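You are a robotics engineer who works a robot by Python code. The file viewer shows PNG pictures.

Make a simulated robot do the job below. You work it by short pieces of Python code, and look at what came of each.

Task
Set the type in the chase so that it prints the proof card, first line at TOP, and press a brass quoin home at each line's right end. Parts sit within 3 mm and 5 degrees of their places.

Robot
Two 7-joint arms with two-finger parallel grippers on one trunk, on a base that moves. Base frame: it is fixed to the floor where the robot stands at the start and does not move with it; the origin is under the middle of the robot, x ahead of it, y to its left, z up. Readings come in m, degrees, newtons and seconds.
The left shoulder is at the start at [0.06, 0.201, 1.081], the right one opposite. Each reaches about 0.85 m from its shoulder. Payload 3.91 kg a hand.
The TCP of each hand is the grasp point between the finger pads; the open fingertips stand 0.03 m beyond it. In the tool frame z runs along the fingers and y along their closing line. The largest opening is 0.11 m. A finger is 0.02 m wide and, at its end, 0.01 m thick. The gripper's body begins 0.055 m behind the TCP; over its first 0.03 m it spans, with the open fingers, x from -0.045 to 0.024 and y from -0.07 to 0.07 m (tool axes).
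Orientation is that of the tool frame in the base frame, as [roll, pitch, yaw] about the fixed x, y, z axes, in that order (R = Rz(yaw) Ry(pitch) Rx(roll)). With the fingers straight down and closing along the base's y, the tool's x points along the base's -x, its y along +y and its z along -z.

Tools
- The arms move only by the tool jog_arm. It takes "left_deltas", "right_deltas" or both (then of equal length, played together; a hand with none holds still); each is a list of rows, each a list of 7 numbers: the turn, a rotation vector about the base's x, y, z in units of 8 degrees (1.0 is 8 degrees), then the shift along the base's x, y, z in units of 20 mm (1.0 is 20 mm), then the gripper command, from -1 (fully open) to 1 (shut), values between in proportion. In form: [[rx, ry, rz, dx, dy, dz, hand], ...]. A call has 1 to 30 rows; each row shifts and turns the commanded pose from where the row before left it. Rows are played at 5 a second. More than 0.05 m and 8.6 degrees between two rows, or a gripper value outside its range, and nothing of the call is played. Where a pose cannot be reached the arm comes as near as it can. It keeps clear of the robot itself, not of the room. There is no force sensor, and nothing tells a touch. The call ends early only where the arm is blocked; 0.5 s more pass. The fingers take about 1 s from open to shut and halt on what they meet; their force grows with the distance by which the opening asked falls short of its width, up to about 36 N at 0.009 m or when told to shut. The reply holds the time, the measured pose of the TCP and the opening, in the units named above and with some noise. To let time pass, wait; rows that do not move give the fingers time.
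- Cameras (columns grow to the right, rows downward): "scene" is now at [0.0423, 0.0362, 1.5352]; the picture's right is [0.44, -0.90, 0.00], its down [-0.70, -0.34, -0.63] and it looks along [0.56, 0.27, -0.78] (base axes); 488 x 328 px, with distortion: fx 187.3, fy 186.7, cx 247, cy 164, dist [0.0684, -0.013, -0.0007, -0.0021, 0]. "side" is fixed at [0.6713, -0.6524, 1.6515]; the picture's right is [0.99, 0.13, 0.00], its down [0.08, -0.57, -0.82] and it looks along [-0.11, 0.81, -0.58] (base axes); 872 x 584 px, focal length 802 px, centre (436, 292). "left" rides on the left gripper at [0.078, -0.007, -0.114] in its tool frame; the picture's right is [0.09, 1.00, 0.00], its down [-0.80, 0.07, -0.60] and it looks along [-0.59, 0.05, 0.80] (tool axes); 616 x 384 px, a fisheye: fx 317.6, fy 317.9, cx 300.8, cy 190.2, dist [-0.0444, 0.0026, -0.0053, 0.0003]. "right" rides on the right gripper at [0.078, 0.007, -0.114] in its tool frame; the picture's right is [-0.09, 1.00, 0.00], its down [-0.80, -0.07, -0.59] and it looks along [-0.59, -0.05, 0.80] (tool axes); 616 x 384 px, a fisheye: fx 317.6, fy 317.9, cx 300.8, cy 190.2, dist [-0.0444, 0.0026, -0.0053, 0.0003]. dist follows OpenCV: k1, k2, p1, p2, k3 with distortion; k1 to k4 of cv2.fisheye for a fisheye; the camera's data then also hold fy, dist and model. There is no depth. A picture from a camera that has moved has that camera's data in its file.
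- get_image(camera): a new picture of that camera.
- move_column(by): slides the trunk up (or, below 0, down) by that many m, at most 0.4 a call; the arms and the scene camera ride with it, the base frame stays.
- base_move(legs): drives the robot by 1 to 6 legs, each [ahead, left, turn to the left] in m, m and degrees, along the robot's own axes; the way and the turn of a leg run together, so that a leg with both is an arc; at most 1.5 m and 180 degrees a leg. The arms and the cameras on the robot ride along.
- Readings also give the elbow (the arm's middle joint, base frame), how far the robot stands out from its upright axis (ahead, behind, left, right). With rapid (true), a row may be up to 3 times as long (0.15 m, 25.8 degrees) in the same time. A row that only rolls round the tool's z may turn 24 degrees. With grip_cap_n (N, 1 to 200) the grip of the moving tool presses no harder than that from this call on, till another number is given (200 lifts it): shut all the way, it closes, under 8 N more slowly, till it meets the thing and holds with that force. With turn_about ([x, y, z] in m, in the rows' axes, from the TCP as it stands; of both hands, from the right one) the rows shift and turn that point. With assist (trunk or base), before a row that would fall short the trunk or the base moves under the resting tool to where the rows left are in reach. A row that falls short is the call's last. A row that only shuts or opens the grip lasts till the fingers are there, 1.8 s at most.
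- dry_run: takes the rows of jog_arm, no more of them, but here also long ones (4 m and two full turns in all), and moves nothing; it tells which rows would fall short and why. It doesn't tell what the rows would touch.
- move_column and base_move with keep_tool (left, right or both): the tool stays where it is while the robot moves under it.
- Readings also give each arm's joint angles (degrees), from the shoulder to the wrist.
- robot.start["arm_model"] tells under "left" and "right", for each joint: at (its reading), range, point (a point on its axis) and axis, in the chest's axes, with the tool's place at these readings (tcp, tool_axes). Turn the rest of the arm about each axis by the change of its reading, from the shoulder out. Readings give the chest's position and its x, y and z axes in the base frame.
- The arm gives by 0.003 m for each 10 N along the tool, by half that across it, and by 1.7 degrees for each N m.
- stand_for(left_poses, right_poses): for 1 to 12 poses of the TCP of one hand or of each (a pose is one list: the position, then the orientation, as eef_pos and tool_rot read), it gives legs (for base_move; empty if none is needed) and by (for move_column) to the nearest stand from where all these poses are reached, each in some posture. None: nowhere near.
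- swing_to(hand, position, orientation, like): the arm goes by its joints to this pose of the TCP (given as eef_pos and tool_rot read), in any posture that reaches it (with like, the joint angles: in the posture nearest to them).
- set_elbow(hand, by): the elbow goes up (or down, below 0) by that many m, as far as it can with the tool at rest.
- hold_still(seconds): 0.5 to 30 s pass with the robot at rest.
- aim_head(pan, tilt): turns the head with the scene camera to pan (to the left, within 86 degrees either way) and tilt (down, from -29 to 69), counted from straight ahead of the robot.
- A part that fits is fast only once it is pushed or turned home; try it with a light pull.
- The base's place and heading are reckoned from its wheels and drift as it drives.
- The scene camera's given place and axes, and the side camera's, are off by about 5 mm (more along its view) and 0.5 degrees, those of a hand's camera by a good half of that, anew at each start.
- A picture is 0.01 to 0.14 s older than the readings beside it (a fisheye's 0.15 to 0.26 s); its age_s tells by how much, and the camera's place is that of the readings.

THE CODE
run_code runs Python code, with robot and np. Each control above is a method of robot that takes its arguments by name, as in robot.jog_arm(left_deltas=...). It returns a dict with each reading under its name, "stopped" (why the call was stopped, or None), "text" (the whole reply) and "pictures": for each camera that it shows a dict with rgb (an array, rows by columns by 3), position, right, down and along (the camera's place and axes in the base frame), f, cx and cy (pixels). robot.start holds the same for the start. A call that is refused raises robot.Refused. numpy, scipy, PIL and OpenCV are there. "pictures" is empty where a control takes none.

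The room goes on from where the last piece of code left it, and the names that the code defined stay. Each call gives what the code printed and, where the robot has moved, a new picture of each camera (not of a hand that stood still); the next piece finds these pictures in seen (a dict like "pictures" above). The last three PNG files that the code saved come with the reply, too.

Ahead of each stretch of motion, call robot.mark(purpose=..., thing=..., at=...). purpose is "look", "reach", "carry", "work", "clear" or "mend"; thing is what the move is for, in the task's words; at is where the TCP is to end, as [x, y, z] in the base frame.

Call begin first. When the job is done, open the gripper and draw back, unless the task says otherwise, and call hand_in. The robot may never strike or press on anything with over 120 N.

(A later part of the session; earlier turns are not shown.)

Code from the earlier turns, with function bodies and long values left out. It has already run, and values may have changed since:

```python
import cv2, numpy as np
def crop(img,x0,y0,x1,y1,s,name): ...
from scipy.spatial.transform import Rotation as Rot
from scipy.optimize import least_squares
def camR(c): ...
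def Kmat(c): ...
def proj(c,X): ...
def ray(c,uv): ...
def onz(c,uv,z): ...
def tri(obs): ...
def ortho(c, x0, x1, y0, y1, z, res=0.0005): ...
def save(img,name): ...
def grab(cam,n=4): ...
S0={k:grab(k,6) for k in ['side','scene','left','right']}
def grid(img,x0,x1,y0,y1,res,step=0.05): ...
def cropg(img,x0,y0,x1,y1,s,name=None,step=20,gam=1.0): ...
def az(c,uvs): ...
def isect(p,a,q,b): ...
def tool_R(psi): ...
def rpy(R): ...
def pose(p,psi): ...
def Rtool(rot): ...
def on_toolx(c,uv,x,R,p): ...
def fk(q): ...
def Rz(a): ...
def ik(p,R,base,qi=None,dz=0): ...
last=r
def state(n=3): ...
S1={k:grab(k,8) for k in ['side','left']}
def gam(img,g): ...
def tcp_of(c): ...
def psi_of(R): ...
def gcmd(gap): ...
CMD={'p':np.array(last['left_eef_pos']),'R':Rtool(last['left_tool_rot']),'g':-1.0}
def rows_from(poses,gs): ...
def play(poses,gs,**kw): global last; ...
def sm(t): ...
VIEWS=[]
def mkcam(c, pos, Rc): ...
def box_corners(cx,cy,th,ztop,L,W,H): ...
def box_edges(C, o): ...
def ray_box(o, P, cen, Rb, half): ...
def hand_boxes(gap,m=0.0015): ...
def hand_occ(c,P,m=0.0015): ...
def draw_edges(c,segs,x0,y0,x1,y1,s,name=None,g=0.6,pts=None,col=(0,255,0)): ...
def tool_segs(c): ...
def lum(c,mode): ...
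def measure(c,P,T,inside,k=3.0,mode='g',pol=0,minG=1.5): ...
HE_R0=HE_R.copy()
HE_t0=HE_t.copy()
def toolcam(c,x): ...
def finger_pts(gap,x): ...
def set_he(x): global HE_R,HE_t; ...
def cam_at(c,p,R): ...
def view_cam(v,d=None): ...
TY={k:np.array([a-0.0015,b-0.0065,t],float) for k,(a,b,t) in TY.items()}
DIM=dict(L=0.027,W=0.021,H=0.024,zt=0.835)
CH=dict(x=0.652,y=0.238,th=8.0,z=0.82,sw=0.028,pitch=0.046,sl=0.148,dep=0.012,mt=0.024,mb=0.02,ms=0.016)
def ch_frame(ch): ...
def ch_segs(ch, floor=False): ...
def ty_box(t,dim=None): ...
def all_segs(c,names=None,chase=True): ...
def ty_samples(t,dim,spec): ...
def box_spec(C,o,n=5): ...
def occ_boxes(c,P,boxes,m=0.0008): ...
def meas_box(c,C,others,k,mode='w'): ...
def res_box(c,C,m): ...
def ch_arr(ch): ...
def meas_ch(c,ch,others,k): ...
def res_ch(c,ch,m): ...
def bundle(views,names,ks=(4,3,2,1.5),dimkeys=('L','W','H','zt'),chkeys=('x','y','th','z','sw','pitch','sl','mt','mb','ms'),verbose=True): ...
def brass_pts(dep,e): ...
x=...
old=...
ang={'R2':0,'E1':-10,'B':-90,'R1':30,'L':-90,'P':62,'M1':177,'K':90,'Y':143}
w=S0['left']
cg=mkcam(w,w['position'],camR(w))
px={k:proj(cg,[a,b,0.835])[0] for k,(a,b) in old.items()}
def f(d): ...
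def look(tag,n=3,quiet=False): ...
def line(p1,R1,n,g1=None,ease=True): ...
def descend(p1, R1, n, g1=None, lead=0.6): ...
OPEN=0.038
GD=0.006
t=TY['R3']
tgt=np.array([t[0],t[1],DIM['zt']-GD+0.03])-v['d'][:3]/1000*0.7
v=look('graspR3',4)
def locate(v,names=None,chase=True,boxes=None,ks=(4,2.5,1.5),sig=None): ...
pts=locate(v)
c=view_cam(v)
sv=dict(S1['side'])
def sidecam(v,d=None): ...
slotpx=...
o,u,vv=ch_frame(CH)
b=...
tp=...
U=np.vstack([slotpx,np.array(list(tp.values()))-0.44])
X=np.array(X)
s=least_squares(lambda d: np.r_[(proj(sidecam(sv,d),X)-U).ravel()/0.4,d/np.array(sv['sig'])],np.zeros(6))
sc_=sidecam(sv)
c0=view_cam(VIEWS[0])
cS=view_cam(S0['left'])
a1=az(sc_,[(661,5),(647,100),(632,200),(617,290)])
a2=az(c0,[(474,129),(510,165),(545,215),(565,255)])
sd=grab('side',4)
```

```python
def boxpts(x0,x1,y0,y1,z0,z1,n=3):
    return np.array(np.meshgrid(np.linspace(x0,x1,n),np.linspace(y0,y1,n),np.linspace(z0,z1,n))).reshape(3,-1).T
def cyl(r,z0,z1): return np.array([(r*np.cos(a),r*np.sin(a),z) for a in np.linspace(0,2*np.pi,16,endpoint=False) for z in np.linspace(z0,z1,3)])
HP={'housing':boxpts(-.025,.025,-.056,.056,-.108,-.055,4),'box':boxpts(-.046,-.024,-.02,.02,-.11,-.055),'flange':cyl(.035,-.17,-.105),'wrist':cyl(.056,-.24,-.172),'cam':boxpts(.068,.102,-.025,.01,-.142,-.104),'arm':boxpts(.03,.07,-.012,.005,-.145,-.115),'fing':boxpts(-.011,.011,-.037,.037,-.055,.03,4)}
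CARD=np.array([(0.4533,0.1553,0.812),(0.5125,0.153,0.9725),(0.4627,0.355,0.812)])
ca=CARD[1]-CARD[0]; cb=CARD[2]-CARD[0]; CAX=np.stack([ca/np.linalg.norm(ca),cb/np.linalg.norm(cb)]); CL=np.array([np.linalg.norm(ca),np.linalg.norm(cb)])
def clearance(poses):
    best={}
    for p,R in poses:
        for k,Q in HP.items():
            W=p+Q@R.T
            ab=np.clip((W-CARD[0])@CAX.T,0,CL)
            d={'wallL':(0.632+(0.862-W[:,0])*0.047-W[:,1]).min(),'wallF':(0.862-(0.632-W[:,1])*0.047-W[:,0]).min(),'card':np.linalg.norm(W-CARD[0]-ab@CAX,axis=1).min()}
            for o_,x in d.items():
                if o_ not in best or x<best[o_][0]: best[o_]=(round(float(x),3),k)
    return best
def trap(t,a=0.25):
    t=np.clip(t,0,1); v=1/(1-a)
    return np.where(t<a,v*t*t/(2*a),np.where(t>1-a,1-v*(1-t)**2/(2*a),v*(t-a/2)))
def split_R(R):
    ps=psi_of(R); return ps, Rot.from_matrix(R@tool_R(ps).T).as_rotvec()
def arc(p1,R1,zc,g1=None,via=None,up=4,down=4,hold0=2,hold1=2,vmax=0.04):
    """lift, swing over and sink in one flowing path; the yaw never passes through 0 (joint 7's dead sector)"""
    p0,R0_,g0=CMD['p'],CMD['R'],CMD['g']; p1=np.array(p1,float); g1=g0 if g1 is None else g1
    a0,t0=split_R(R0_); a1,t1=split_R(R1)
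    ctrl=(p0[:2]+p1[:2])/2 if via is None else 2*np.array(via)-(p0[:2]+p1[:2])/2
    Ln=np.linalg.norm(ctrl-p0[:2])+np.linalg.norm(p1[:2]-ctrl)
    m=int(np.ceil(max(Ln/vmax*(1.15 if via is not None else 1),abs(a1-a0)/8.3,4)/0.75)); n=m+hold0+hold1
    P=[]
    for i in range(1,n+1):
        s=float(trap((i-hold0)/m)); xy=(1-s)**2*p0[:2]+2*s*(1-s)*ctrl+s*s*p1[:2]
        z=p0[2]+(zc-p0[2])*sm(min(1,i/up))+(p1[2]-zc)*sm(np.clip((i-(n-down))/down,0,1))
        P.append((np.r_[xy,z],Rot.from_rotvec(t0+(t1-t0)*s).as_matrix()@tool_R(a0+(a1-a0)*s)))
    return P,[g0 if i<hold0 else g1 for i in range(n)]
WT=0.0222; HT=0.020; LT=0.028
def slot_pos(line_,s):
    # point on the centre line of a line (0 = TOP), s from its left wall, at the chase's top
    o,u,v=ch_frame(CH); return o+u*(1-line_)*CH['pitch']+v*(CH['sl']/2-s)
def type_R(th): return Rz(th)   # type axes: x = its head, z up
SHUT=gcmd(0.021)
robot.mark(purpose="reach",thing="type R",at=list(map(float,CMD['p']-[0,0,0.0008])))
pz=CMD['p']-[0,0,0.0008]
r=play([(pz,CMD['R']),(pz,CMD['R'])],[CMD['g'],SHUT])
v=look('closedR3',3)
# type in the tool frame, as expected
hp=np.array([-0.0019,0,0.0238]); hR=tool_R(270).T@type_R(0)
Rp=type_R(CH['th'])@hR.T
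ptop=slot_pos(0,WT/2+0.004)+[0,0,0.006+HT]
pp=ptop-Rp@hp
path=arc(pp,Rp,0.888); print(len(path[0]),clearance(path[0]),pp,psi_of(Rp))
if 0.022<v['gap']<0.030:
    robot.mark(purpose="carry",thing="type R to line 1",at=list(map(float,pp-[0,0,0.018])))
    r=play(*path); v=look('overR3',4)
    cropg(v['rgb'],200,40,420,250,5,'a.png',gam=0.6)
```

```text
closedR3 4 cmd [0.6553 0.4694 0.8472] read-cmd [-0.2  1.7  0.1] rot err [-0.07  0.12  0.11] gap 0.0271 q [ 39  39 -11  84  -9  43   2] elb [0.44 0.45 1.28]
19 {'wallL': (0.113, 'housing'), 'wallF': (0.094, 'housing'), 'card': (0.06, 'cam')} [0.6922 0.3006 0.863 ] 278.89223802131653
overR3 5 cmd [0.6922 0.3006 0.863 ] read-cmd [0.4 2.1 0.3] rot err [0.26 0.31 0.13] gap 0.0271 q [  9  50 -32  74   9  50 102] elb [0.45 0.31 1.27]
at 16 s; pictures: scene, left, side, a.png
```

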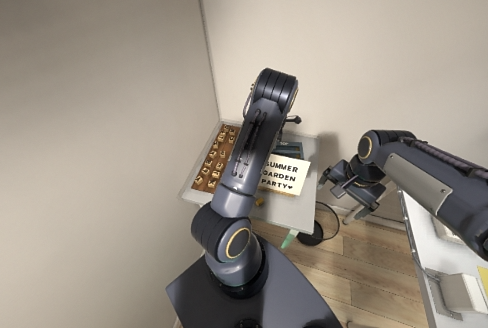

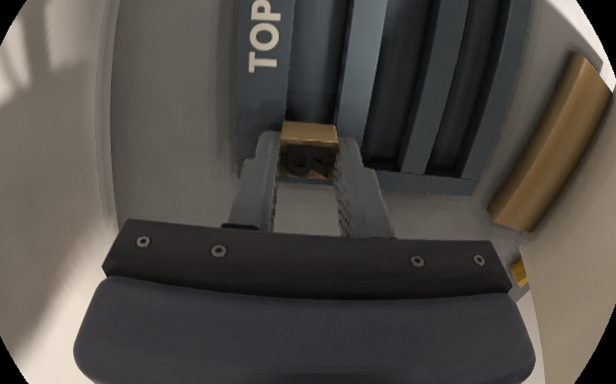

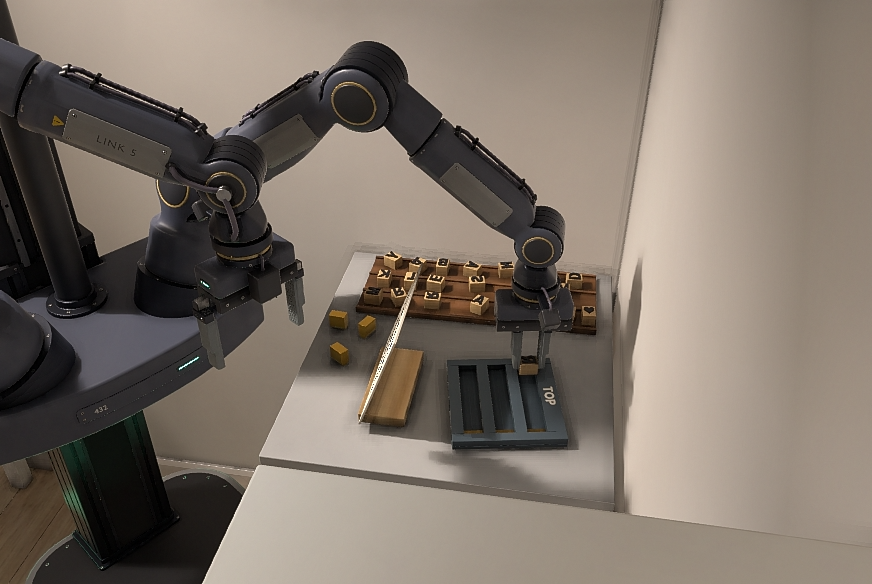

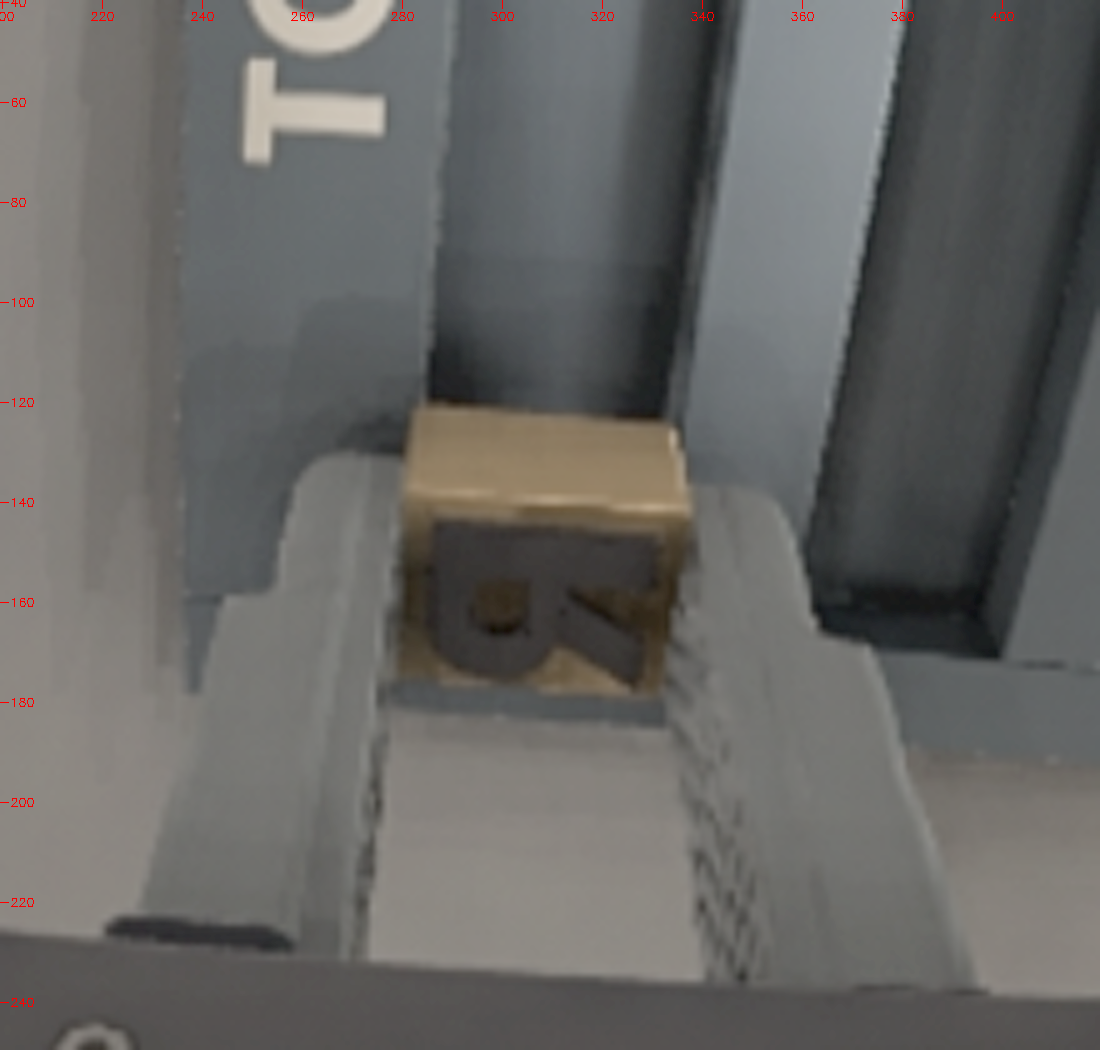

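```python
del_keep={}
def held_box(h,dims=None):
    # h: top centre in tool frame (mm), small rotation (deg) about tool axes ; box long side along tool y
    L,W,H=dims or (DIM['L'],DIM['W'],DIM['H'])
    C=np.array([(b*W/2,a*L/2,0) for a,b in ((1,1),(-1,1),(-1,-1),(1,-1))]); C=np.vstack([C,C+[0,0,H]])
    return C@Rot.from_rotvec(np.radians(h[3:6])).as_matrix().T+h[:3]/1000
def fit_held(v,h0,dims=None,sig=(3,.7,2,.5,2,.5),ks=(4,2.5,1.5),free=False):
    tc=cam_at(v,np.zeros(3),np.eye(3))
    f_=v['rgb'].astype(np.float32); tc['_Lc']=f_[...,0]-f_[...,2]; tc['_Lw']=lum(v,'w')
    h=np.array(h0,float); d0=np.array(dims or (DIM['L'],DIM['W'],DIM['H']))*1000; x=np.r_[h,d0]
    for k in ks:
        C=held_box(x[:6],tuple(x[6:]/1000)); E=[(0,1,'i'),(2,3,'s'),(4,5,'s'),(0,4,'s'),(1,5,'s'),(1,2,'f'),(3,0,'f')]
        i=np.repeat([e[0] for e in E],9); j=np.repeat([e[1] for e in E],9); K=np.repeat([e[2] for e in E],9); a=np.tile(np.linspace(.15,.85,9),len(E))
        P=C[i]*(1-a[:,None])+C[j]*a[:,None]; T=C[j]-C[i]; T/=np.linalg.norm(T,axis=1,keepdims=True)
        uv,n,ok,g=measure(tc,P,T,C.mean(0),k,'c',-1,minG=1.0)
        ok&=(K!='i'); w=np.select([K=='s',K=='f'],[1,0.4],0)
        m=dict(spec=(i[ok],j[ok],a[ok]),uv=uv[ok],n=n[ok],w=w[ok])
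        def f(x):
            r=res_box(tc,held_box(x[:6],tuple(x[6:]/1000)),m)/0.4
            return np.r_[np.sign(r)*np.sqrt(2*np.log1p(r*r/2)),(x[:6]-h)/np.array(sig),(x[6:]-d0)/(1.0 if free else 0.05)]
        s=least_squares(f,x); x=s.x
    print(' held',x.round(2),'n',ok.sum(),'med %.2f'%(np.median(np.abs(s.fun[:-9]))*0.4))
    return x,m['uv']
def held_segs(v,x):
    C=held_box(x[:6],tuple(x[6:]/1000))@v['R'].T+v['p']
    return [(C[i],C[j]) for i,j in ((0,1),(1,2),(2,3),(3,0),(0,4),(1,5),(4,5))],C
def in_chase(P):
    o,u,v=ch_frame(CH); d=np.atleast_2d(P)-o
    return np.stack([d@u,CH['sl']/2-d@v,d[:,2]],1)*1000   # across (from middle line), along from left wall, above top
T3=TY.pop('R3')
v=VIEWS[5]; v['p']=v['cmd_p']; v['R']=v['Rg']
h0=[-1.9,0,23.8,0,0,0]
x,hp_=fit_held(v,h0)
x4,_=fit_held(VIEWS[4],h0)
xf,_=fit_held(v,h0,sig=(3,.7,.01,.5,.01,.5),free=True)
pts=locate(v,names=[],boxes=[held_segs(v,x)[1]])
S,C=held_segs(v,x); print(in_chase(C)-[CH['pitch']*1000,0,0]); print('yaw err',psi_of(v['R'])-270-CH['th'],'tilt',np.degrees(v['R'][:2,2]))
c=view_cam(v); draw_edges(c,S+all_segs(c,[]),220,0,520,220,4,'a.png',pts=np.vstack([pts,hp_]))
draw_edges(c,S+all_segs(c,[]),265,100,355,190,12,'b.png',pts=np.vstack([pts,hp_]));
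```

```text
held [-2.74  0.29 24.89  0.03  3.78 -0.02 28.5  22.46 19.41] n 54 med 0.12
 held [-2.96  0.38 25.37  0.5   2.68  0.02 28.49 22.46 19.41] n 53 med 0.16
 held [-1.4   0.17 23.8  -0.08  0.   -0.21 28.07 22.88 19.22] n 54 med 0.13
 located: d [ 2.   -3.78  1.38  0.16 -0.35 -0.06] n 159 med 0.31
[[-13.086   29.3573  26.9409]
 [ 15.4112  29.3072  27.0073]
 [ 15.3749   6.8877  25.6885]
 [-13.1224   6.9378  25.6222]
 [-13.0389  30.497    7.5649]
 [ 15.4584  30.4469   7.6312]
 [ 15.422    8.0274   6.3125]
 [-13.0752   8.0775   6.2461]]
yaw err 0.07650269814264199 tilt [0.0406 0.4269]
at 16 s; pictures: a.png, b.png
```

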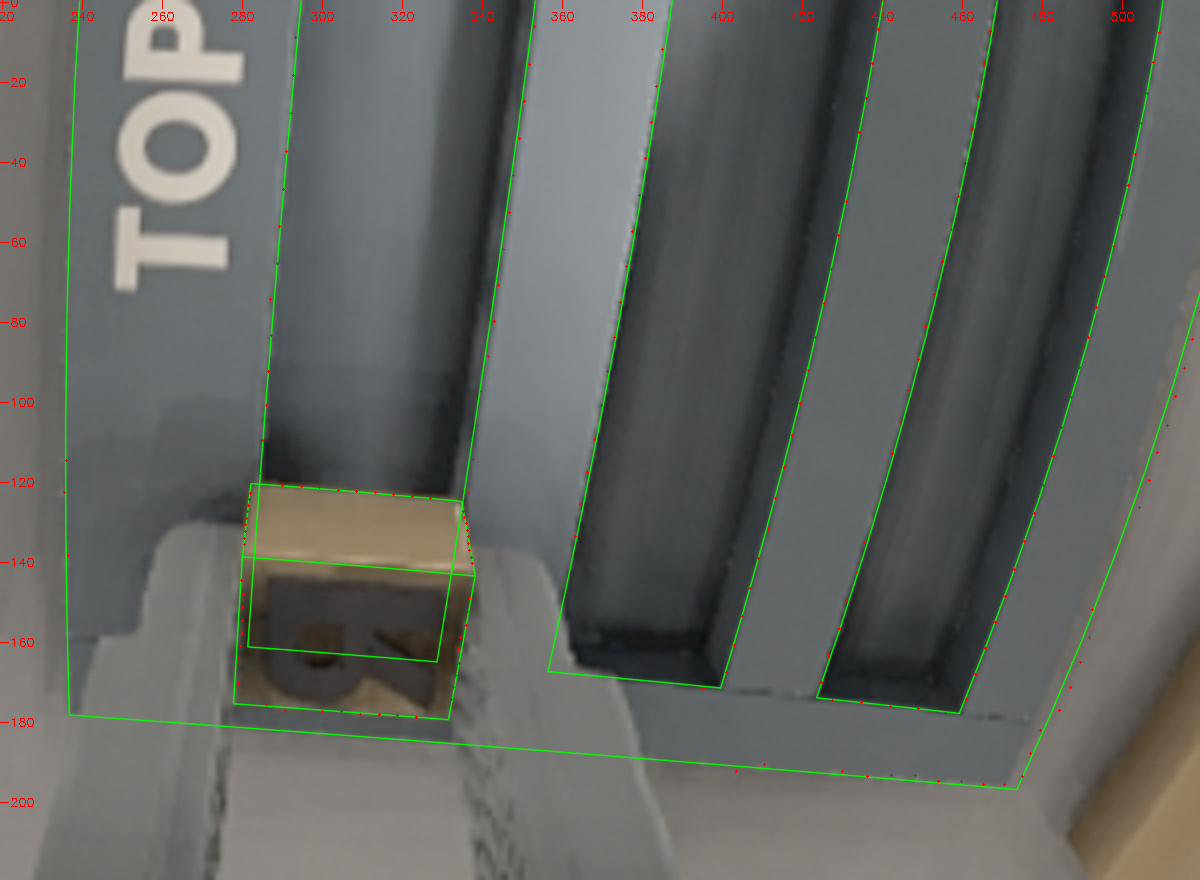

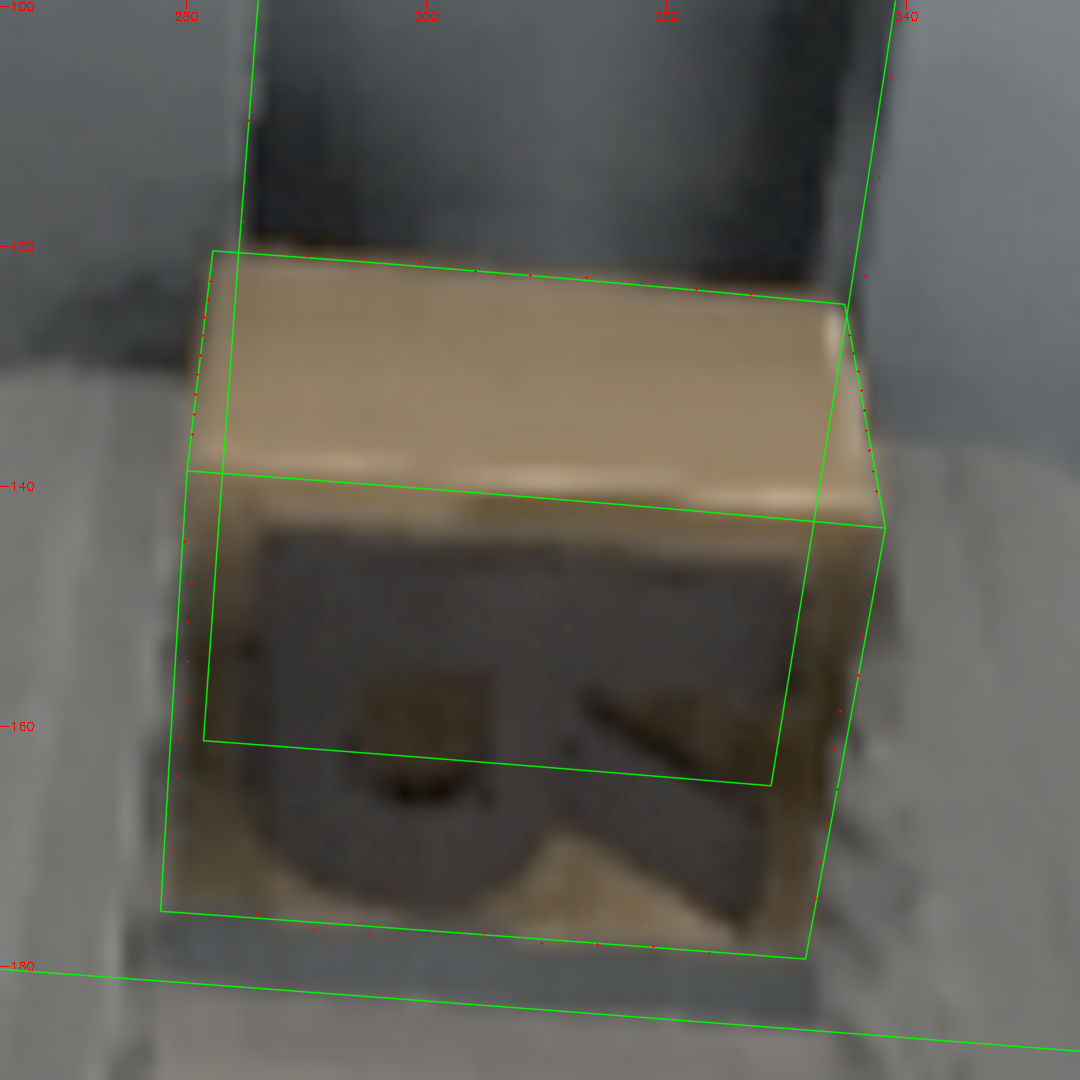

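```python
CH['mb']=0.0205
def place_state(v,h0,line_,dims=None,extra=(),hsig=(2,.5,.01,.3,.01,.3)):
    x,hp_=fit_held(v,h0,dims=dims,sig=hsig,free=True)
    v['p']=v['cmd_p']+v['d'][:3]/1000; v['R']=v['Rg']
    for it in range(2):
        pts=locate(v,names=[],boxes=[held_segs(v,x)[1]]+list(extra),ks=(6,4,2.5) if it==0 else (2,1.5),sig=[3,3,3,.4,.4,.4],quiet=(it==0))
    S,C=held_segs(v,x); Q=in_chase(C[4:])-[(1-line_)*CH['pitch']*1000,0,0]
    e=C[0]-C[1]; ye=(np.degrees(np.arctan2(e[1],e[0]))-CH['th']+90)%180-90
    st_=dict(x=x,across=Q[:,0].mean(),along=Q[:,1].mean(),h=Q[:,2].mean(),yaw=ye,pts=np.vstack([pts,hp_]),S=S)
    print(' across %.2f along(centre) %.2f bottom above rim %.2f yaw %.2f tilt %s'%(st_['across'],st_['along'],st_['h'],ye,np.degrees(v['R'][:2,2]).round(2)))
    return st_
def locate(v,names=None,chase=True,boxes=None,ks=(4,2.5,1.5),sig=None,quiet=False):
    names=list(TY) if names is None else names
    sig=np.array(sig or [2,2,2,.2,.2,.2])
    BX={k:ty_box(TY[k]) for k in TY}; extra=list(boxes or [])
    for k_ in ks:
        c=view_cam(v); mb={k:meas_box(c,BX[k],[BX[q] for q in BX if q!=k]+extra,k_) for k in names if np.linalg.norm(TY[k][:2]-v['cmd_p'][:2])<0.16}
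        mc=meas_ch(c,CH,extra,k_) if chase else None
        def f(d):
            c=view_cam(v,d); r=[res_box(c,BX[k],m) for k,m in mb.items()]
            if mc is not None: r.append(res_ch(c,CH,mc))
            r=np.concatenate(r)/0.4; return np.r_[np.sign(r)*np.sqrt(2*np.log1p(r*r/2)),d/sig]
        s=least_squares(f,v['d']); v['d']=s.x
    v['p']=v['cmd_p']+v['d'][:3]/1000; v['R']=Rot.from_rotvec(np.radians(v['d'][3:])).as_matrix()@v['Rg']
    if not quiet: print(' located: d',v['d'].round(2),'n',len(s.fun),'med %.2f'%(np.median(np.abs(s.fun))*0.4))
    return np.vstack([m['uv'] for m in mb.values()]+([mc['uv']] if mc is not None else []))
def ch_delta(da,dl,dz):
    o,u,v=ch_frame(CH); return (u*da-v*dl+np.array([0,0,dz]))/1000
HD=(0.0281,0.0226,0.0194)
s5=place_state(VIEWS[5],h0,0,dims=HD)
tgt=CMD['p']+ch_delta(-s5['across'],11.1+4-s5['along'],1.8-s5['h'])
print((tgt-CMD['p'])*1000)
r=play(*descend(tgt,Rz(-s5['yaw'])@CMD['R'],3))
v=look('rimR3',4); v['d']=VIEWS[5]['d'].copy()
s6=place_state(v,h0,0,dims=HD)
draw_edges(view_cam(v),s6['S']+all_segs(v,[]),240,70,400,200,7,'a.png',pts=s6['pts']);
```

```text
held [-1.39  0.16 23.8  -0.03  0.   -0.1  28.07 22.9  19.16] n 54 med 0.13
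 located: d [ 1.93 -4.11  1.8   0.28 -0.54 -0.13] n 165 med 0.26
 across 1.33 along(centre) 19.59 bottom above rim 8.65 yaw 0.10 tilt [0.23 0.55]
[-2.0059  4.233  -6.8529]
rimR3 6 cmd [0.6902 0.3049 0.8561] read-cmd [0.1 3.2 1.6] rot err [0.1  0.21 0.27] gap 0.0271 q [  9  51 -32  75   9  49 102] elb [0.45 0.32 1.27]
 held [-1.38  0.18 23.8   0.02  0.   -0.16 27.95 23.02 19.17] n 54 med 0.12
 located: d [ 1.65 -3.68  0.77  0.31 -0.52 -0.11] n 162 med 0.25
 across -0.16 along(centre) 14.75 bottom above rim 0.76 yaw 0.22 tilt [0.31 0.41]
at 17 s; pictures: scene, left, side, a.png
```

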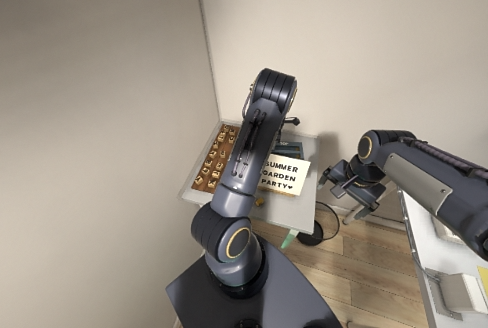

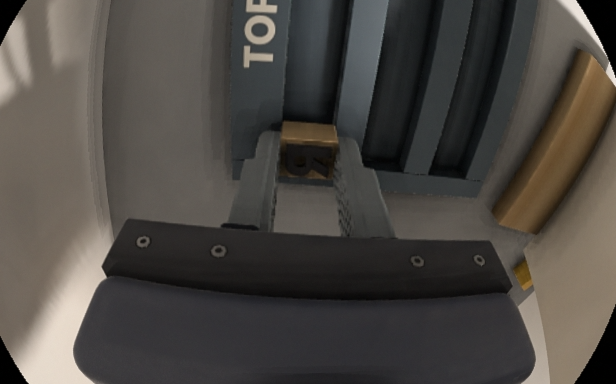

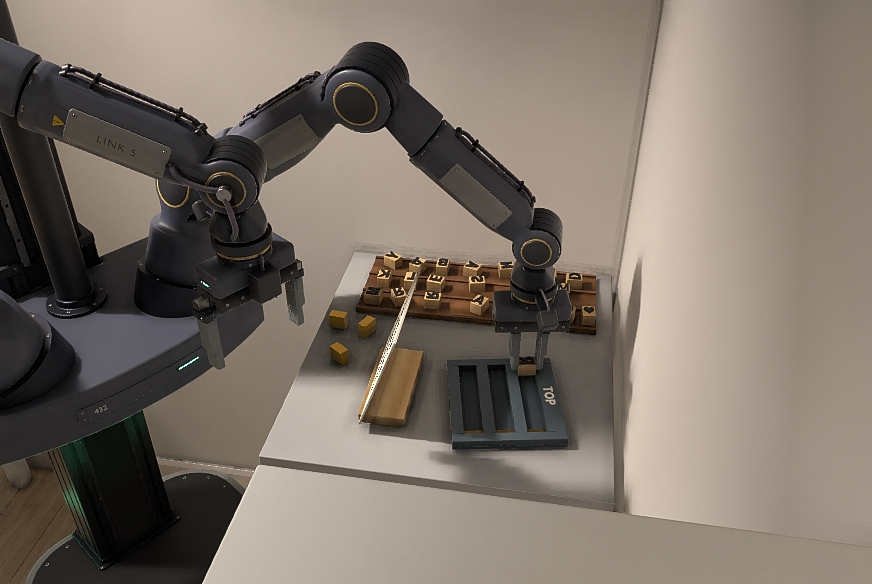

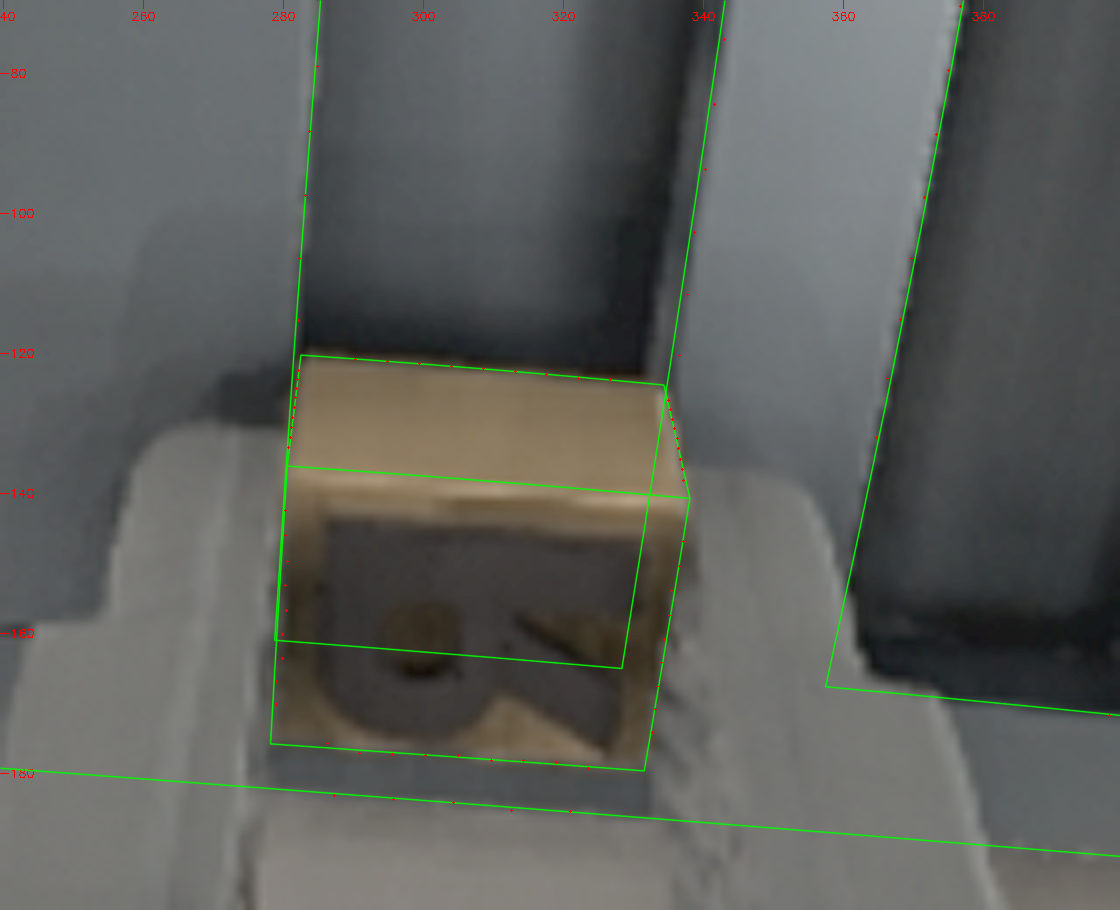

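```python
def insert_path(da,dl,dz,R1=None,steps=((0,0.15),(0,0.42),(0.1,0.72),(0.5,0.95),(0.9,1.0),(1,1))):
    p0=CMD['p']; R1=CMD['R'] if R1 is None else R1
    return [(p0+ch_delta(da,dl*a,dz*b),R1) for a,b in steps],[CMD['g']]*len(steps)
r=play(*insert_path(0.1,11.0-0.5-s6['along'],-11.2))
v=look('inR3',4); v['d']=VIEWS[6]['d'].copy()
s7=place_state(v,h0,0,dims=HD)
draw_edges(view_cam(v),s7['S']+all_segs(v,[]),240,70,400,200,7,'a.png',pts=s7['pts']);
```

```text
inR3 7 cmd [0.6897 0.3091 0.8449] read-cmd [ 0.5 -0.5  3.5] rot err [-0.01 -0.01  0.24] gap 0.0271 q [ 10  51 -32  76   9  48 101] elb [0.46 0.32 1.26]
 held [-1.46  0.23 23.8  -0.03  0.   -0.14 28.11 22.9  19.03] n 54 med 0.12
 located: d [ 2.01 -7.    2.62  0.32 -0.46 -0.28] n 164 med 0.24
 across -0.18 along(centre) 13.85 bottom above rim -8.45 yaw -0.01 tilt [0.48 0.31]
at 18 s; pictures: scene, left, side, a.png
```

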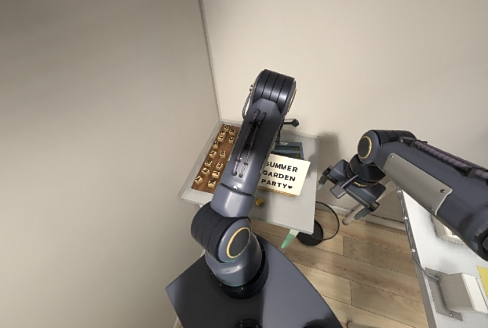

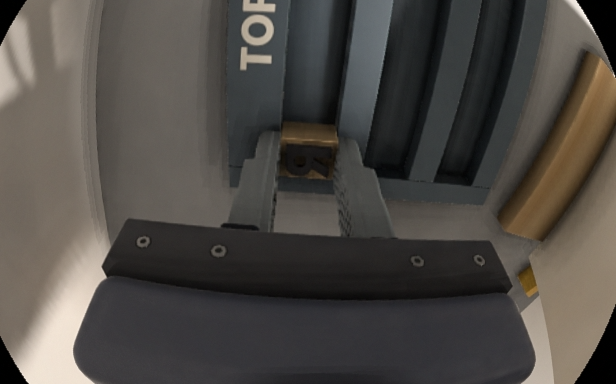

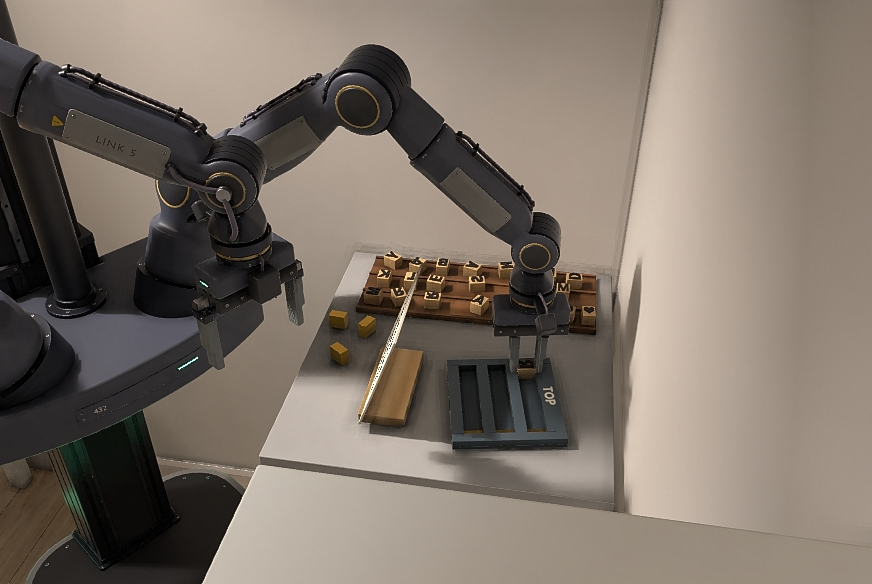

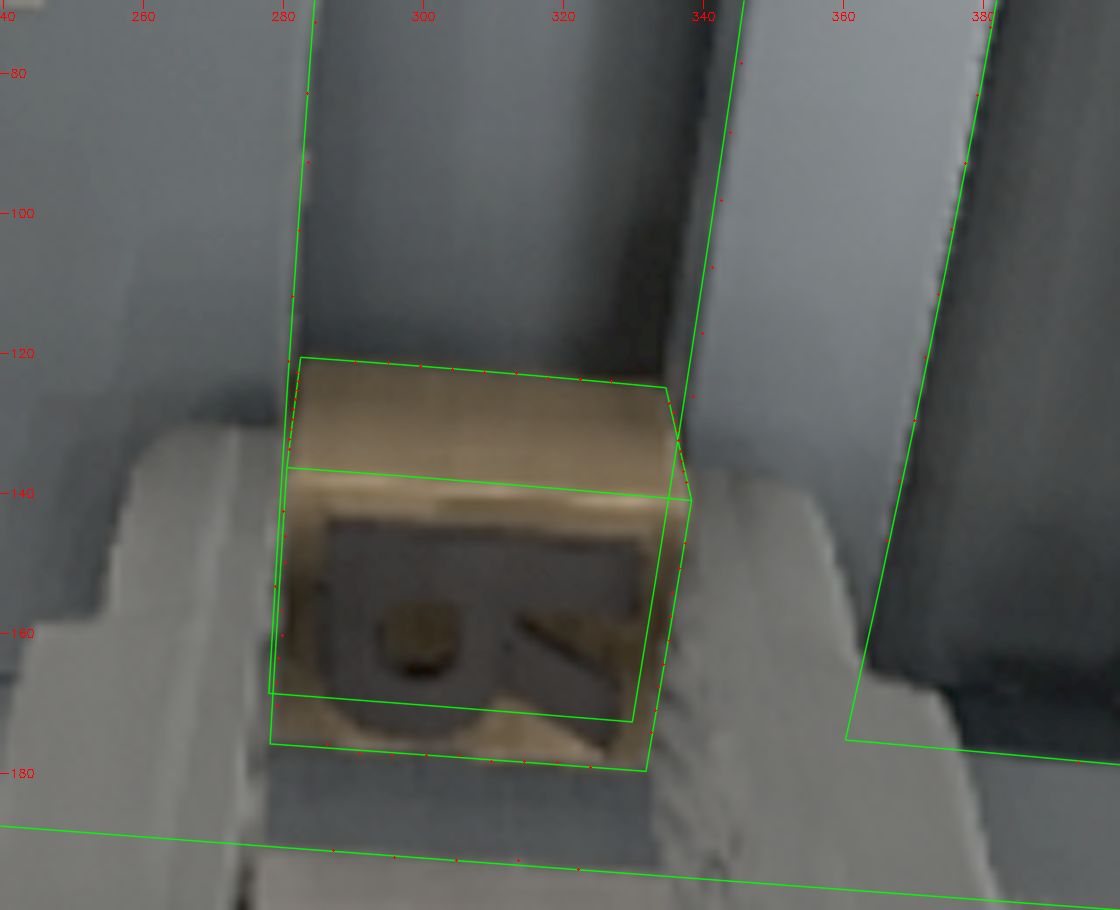

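```python
r=play([(CMD['p']+ch_delta(0,0.3,1.6),CMD['R']),(CMD['p']+ch_delta(0,0.3,2.4),CMD['R'])],[CMD['g']]*2)
v=look('inR3b',4); v['d']=VIEWS[6]['d'].copy()
HD=(0.028,0.022,0.021)
s8=place_state(v,h0,0,dims=HD)
draw_edges(view_cam(v),s8['S']+all_segs(v,[]),240,90,480,210,5,'a.png',pts=s8['pts']);
```

```text
inR3b 8 cmd [0.6897 0.3088 0.8473] read-cmd [-0.   1.3  1.6] rot err [-0.16 -0.01  0.29] gap 0.0271 q [ 10  51 -32  76   9  48 101] elb [0.46 0.32 1.27]
 held [-1.67  0.27 23.8   0.15 -0.   -0.12 28.18 22.52 19.92] n 54 med 0.18
 located: d [ 1.9  -6.1   0.2   0.43 -0.46 -0.25] n 163 med 0.22
 across -0.12 along(centre) 13.06 bottom above rim -9.37 yaw 0.06 tilt [0.47 0.27]
at 19 s; pictures: scene, side, a.png
```

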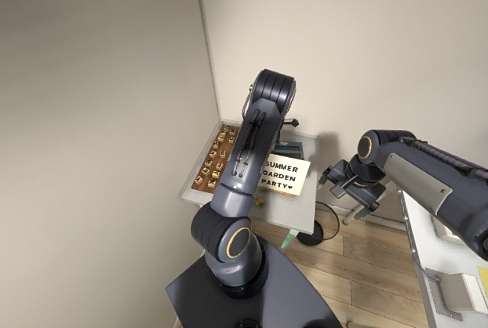

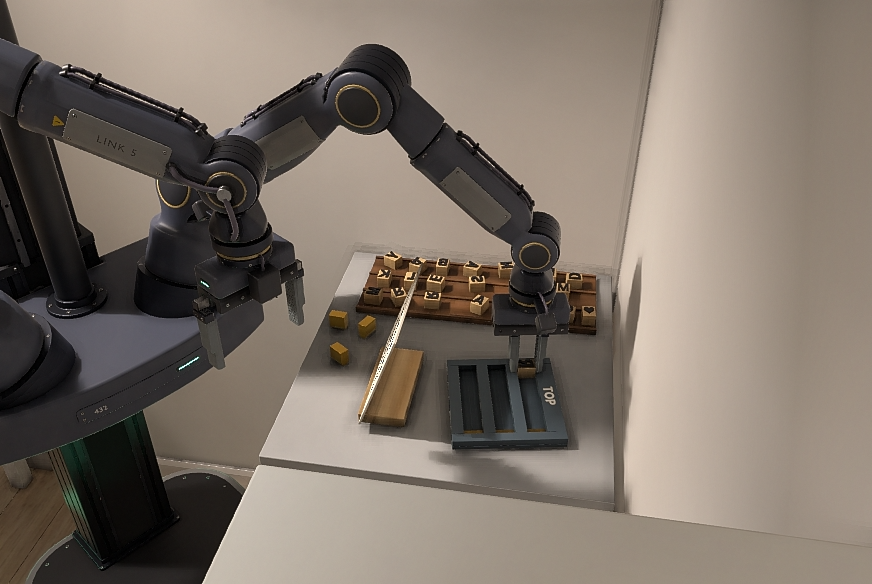

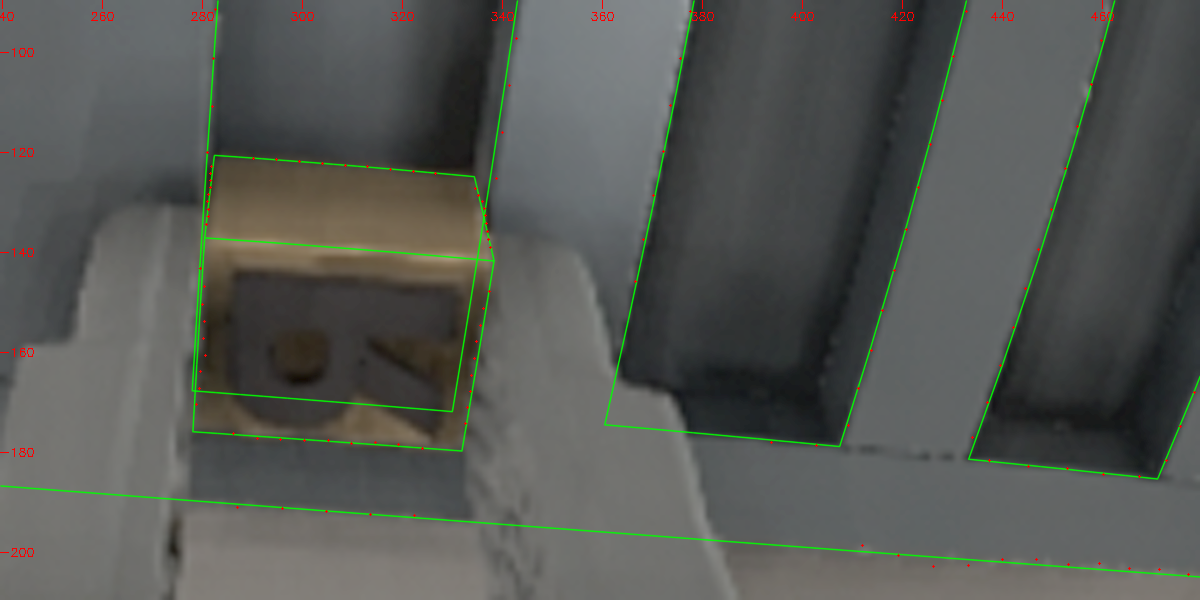

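```python
r=play([(CMD['p']+ch_delta(0,-1.0,0.7),CMD['R']),(CMD['p']+ch_delta(0,-2.0,0.7),CMD['R'])],[CMD['g']]*2)
v=look('inR3c',4); v['d']=VIEWS[8]['d'].copy()
s9=place_state(v,h0,0,dims=HD)
draw_edges(view_cam(v),s9['S']+all_segs(v,[]),240,90,480,210,5,'a.png',pts=s9['pts']);
sd2=grab('side',4)
save(np.hstack([cropg(S1['side']['rgb'],435,345,585,460,4,gam=.7),cropg(sd2['rgb'],435,345,585,460,4,gam=.7)]),'b.png')
```

```text
inR3c 9 cmd [0.6894 0.3108 0.848 ] read-cmd [1.7 0.3 2.1] rot err [-0.08 -0.11  0.07] gap 0.0271 q [ 10  51 -32  76   9  47 100] elb [0.46 0.32 1.27]
 held [-1.63  0.32 23.8  -0.    0.   -0.1  28.14 22.51 19.93] n 54 med 0.16
 located: d [ 1.74 -5.74 -0.17  0.31 -0.57 -0.14] n 161 med 0.27
 across -0.17 along(centre) 10.77 bottom above rim -9.05 yaw -0.08 tilt [0.67 0.22]
at 19 s; pictures: scene, side, a.png, b.png
```

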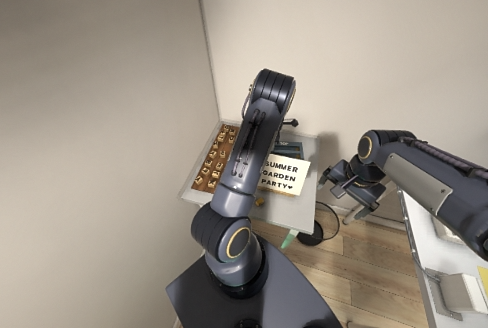

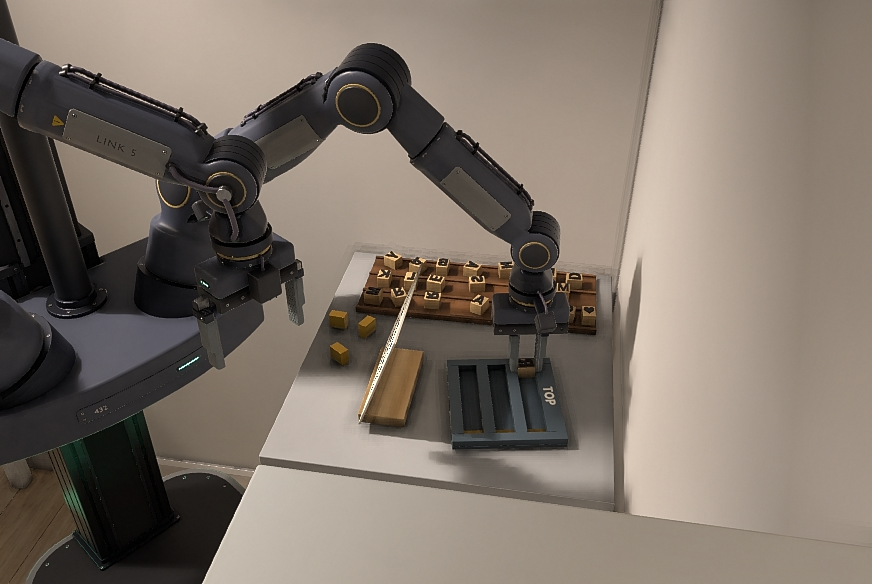

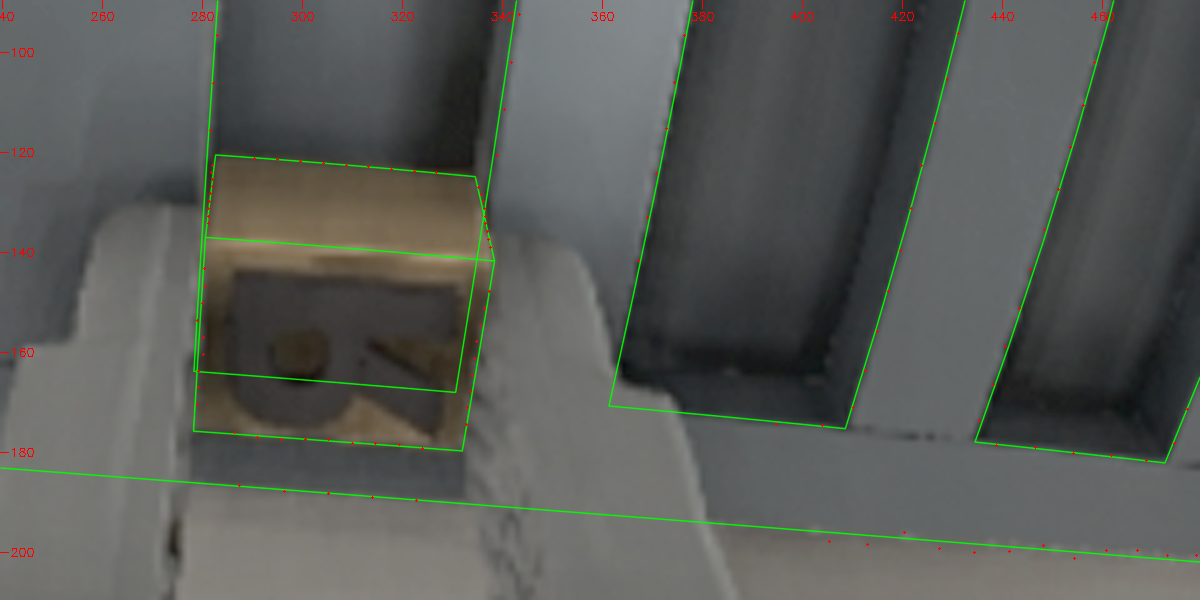

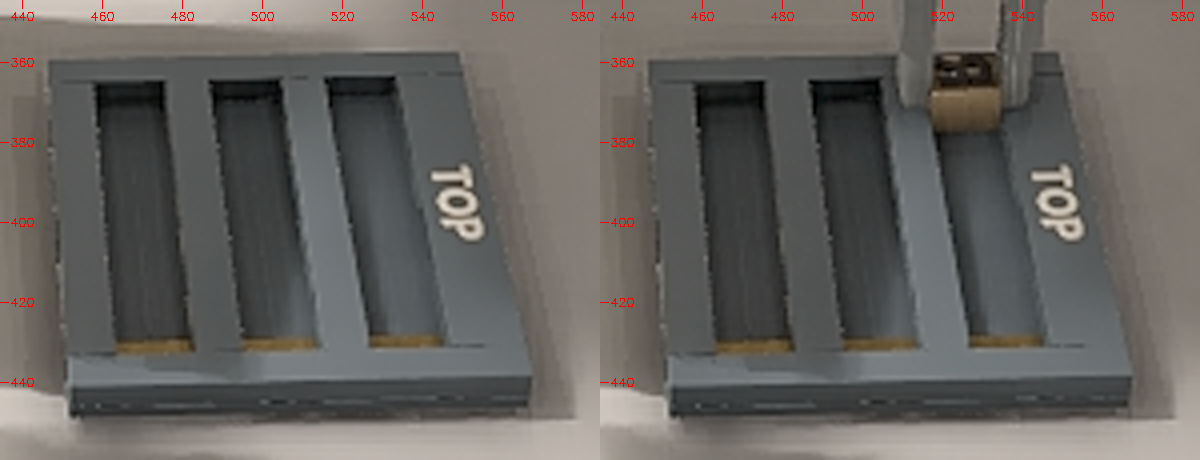

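```python
for i,s_ in ((5,s5),(6,s6),(7,s7),(8,s8),(9,s9)): VIEWS[i]['occ']=[held_segs(VIEWS[i],s_['x'])[1]]
def bundle_ch(views,keys=('sw','pitch','sl','mt','mb','ms'),ks=(2,1.5),he=True):
    xh=np.zeros(3)
    for k_ in ks:
        MM=[meas_ch(view_cam(v),CH,v.get('occ',[]),k_) for v in views]
        def un(x):
            ch=dict(CH); ch.update({k:x[6*len(views)+i]/1000 for i,k in enumerate(keys)}); return x[:6*len(views)].reshape(-1,6),ch
        def f(x):
            ds,ch=un(x); r=np.concatenate([res_ch(view_cam(v,d),ch,m) for v,d,m in zip(views,ds,MM)])/0.4
            return np.r_[np.sign(r)*np.sqrt(2*np.log1p(r*r/2)),(ds/[4,4,2,.3,.3,.3]).ravel(),(ch['pitch']-0.0463)/1e-5]
        s=least_squares(f,np.r_[np.concatenate([v['d'] for v in views]),[CH[k]*1000 for k in keys]],max_nfev=10)
        ds,ch=un(s.x); CH.update(ch)
        for v,d in zip(views,ds): v['d']=d
        print({k:round(CH[k]*1000,2) for k in keys})
    A,B,I,K=ch_arr(CH)
    for v,m in zip(views,MM):
        r=res_ch(view_cam(v),CH,m)/m['w']
        print(v['tag'],v['d'].round(2),'med %.2f'%np.median(np.abs(r)),{K[e]:round(float(np.median(r[m['idx']==e])),1) for e in np.unique(m['idx'])})
for v in VIEWS[:4]: lum(v,'g')
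keep={i:VIEWS[i]['d'].copy() for i in range(4)}
bundle_ch([VIEWS[i] for i in (0,1,2,3,5,6,8,9)])
for i in keep: VIEWS[i]['d']=keep[i]
```

```text
{'sw': np.float64(29.23), 'pitch': np.float64(46.3), 'sl': np.float64(150.39), 'mt': np.float64(27.59), 'mb': np.float64(21.02), 'ms': np.float64(14.86)}
{'sw': np.float64(29.23), 'pitch': np.float64(46.3), 'sl': np.float64(150.41), 'mt': np.float64(27.56), 'mb': np.float64(21.03), 'ms': np.float64(14.77)}
start [ 0.45  1.01  0.7  -0.24  0.07  0.14] med 0.13 {'s00': 0.3, 's01': 0.1, 's02': 0.1, 's03': -0.0, 's10': 0.1, 's11': 0.1, 's12': 0.1, 's13': 0.2, 's20': 0.1, 's21': 0.1, 's23': 0.2, 'o0': -0.1, 'o2': -0.2, 'o3': -1.4}
mid [-0.07  0.08  0.02  0.03 -0.14 -0.04] med 0.12 {'s01': 0.1, 's02': 0.1, 's03': -0.0, 's10': -0.0, 's11': 0.1, 's12': 0.1, 's13': 0.1, 's20': 0.1, 's21': 0.1, 's22': -0.1, 's23': 0.5, 'o0': -0.1, 'o2': -0.1, 'o3': 0.1}
hoverR3 [-1.23  0.34  0.41 -0.06 -0.25 -0.11] med 0.13 {'s00': -0.0, 's01': -0.0, 's02': 0.0, 's03': -0.0, 's10': 0.0, 's11': 0.1, 's13': -0.0, 's20': 0.1, 's21': 0.4, 's23': 0.7, 'o0': -0.1, 'o2': -0.1, 'o3': 0.2}
graspR3 [-2.99 -0.72  0.56 -0.09 -0.26 -0.01] med 0.12 {'s00': 0.0, 's01': 0.1, 's03': -0.0, 's10': 0.0, 's11': 0.0, 's13': 0.0, 's20': -0.1, 's23': 0.4, 'o0': 0.0, 'o3': 0.2}
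overR3 [ 2.2  -4.05  1.9   0.2  -0.38 -0.1 ] med 0.17 {'s01': -0.2, 's03': 0.0, 's10': -0.3, 's11': 0.0, 's13': -0.2, 's20': -0.1, 's21': -0.0, 's23': -0.0, 'o0': 0.3, 'o1': -0.4, 'o3': -0.6}
rimR3 [ 1.92 -3.66  0.69  0.29 -0.28 -0.12] med 0.18 {'s01': -0.2, 's03': 0.1, 's10': 0.1, 's11': 0.1, 's13': -0.2, 's20': -0.1, 's21': 0.0, 's23': 0.0, 'o0': 0.1, 'o1': -0.3, 'o3': -0.5}
inR3b [ 2.13 -6.13  0.33  0.42 -0.32 -0.29] med 0.18 {'s01': -0.2, 's03': -0.0, 's10': -0.2, 's11': 0.1, 's13': -0.2, 's20': 0.0, 's21': -0.1, 's23': 0.0, 'o0': 0.4, 'o1': 0.1, 'o3': 0.1}
inR3c [ 2.03 -5.76 -0.2   0.35 -0.3  -0.2 ] med 0.18 {'s01': -0.2, 's03': -0.1, 's10': -0.1, 's11': 0.1, 's13': -0.1, 's20': -0.2, 's21': -0.1, 's23': -0.0, 'o0': 0.4, 'o1': 0.0, 'o3': -0.1}
at 19 s; pictures: none, as the robot has not moved
```

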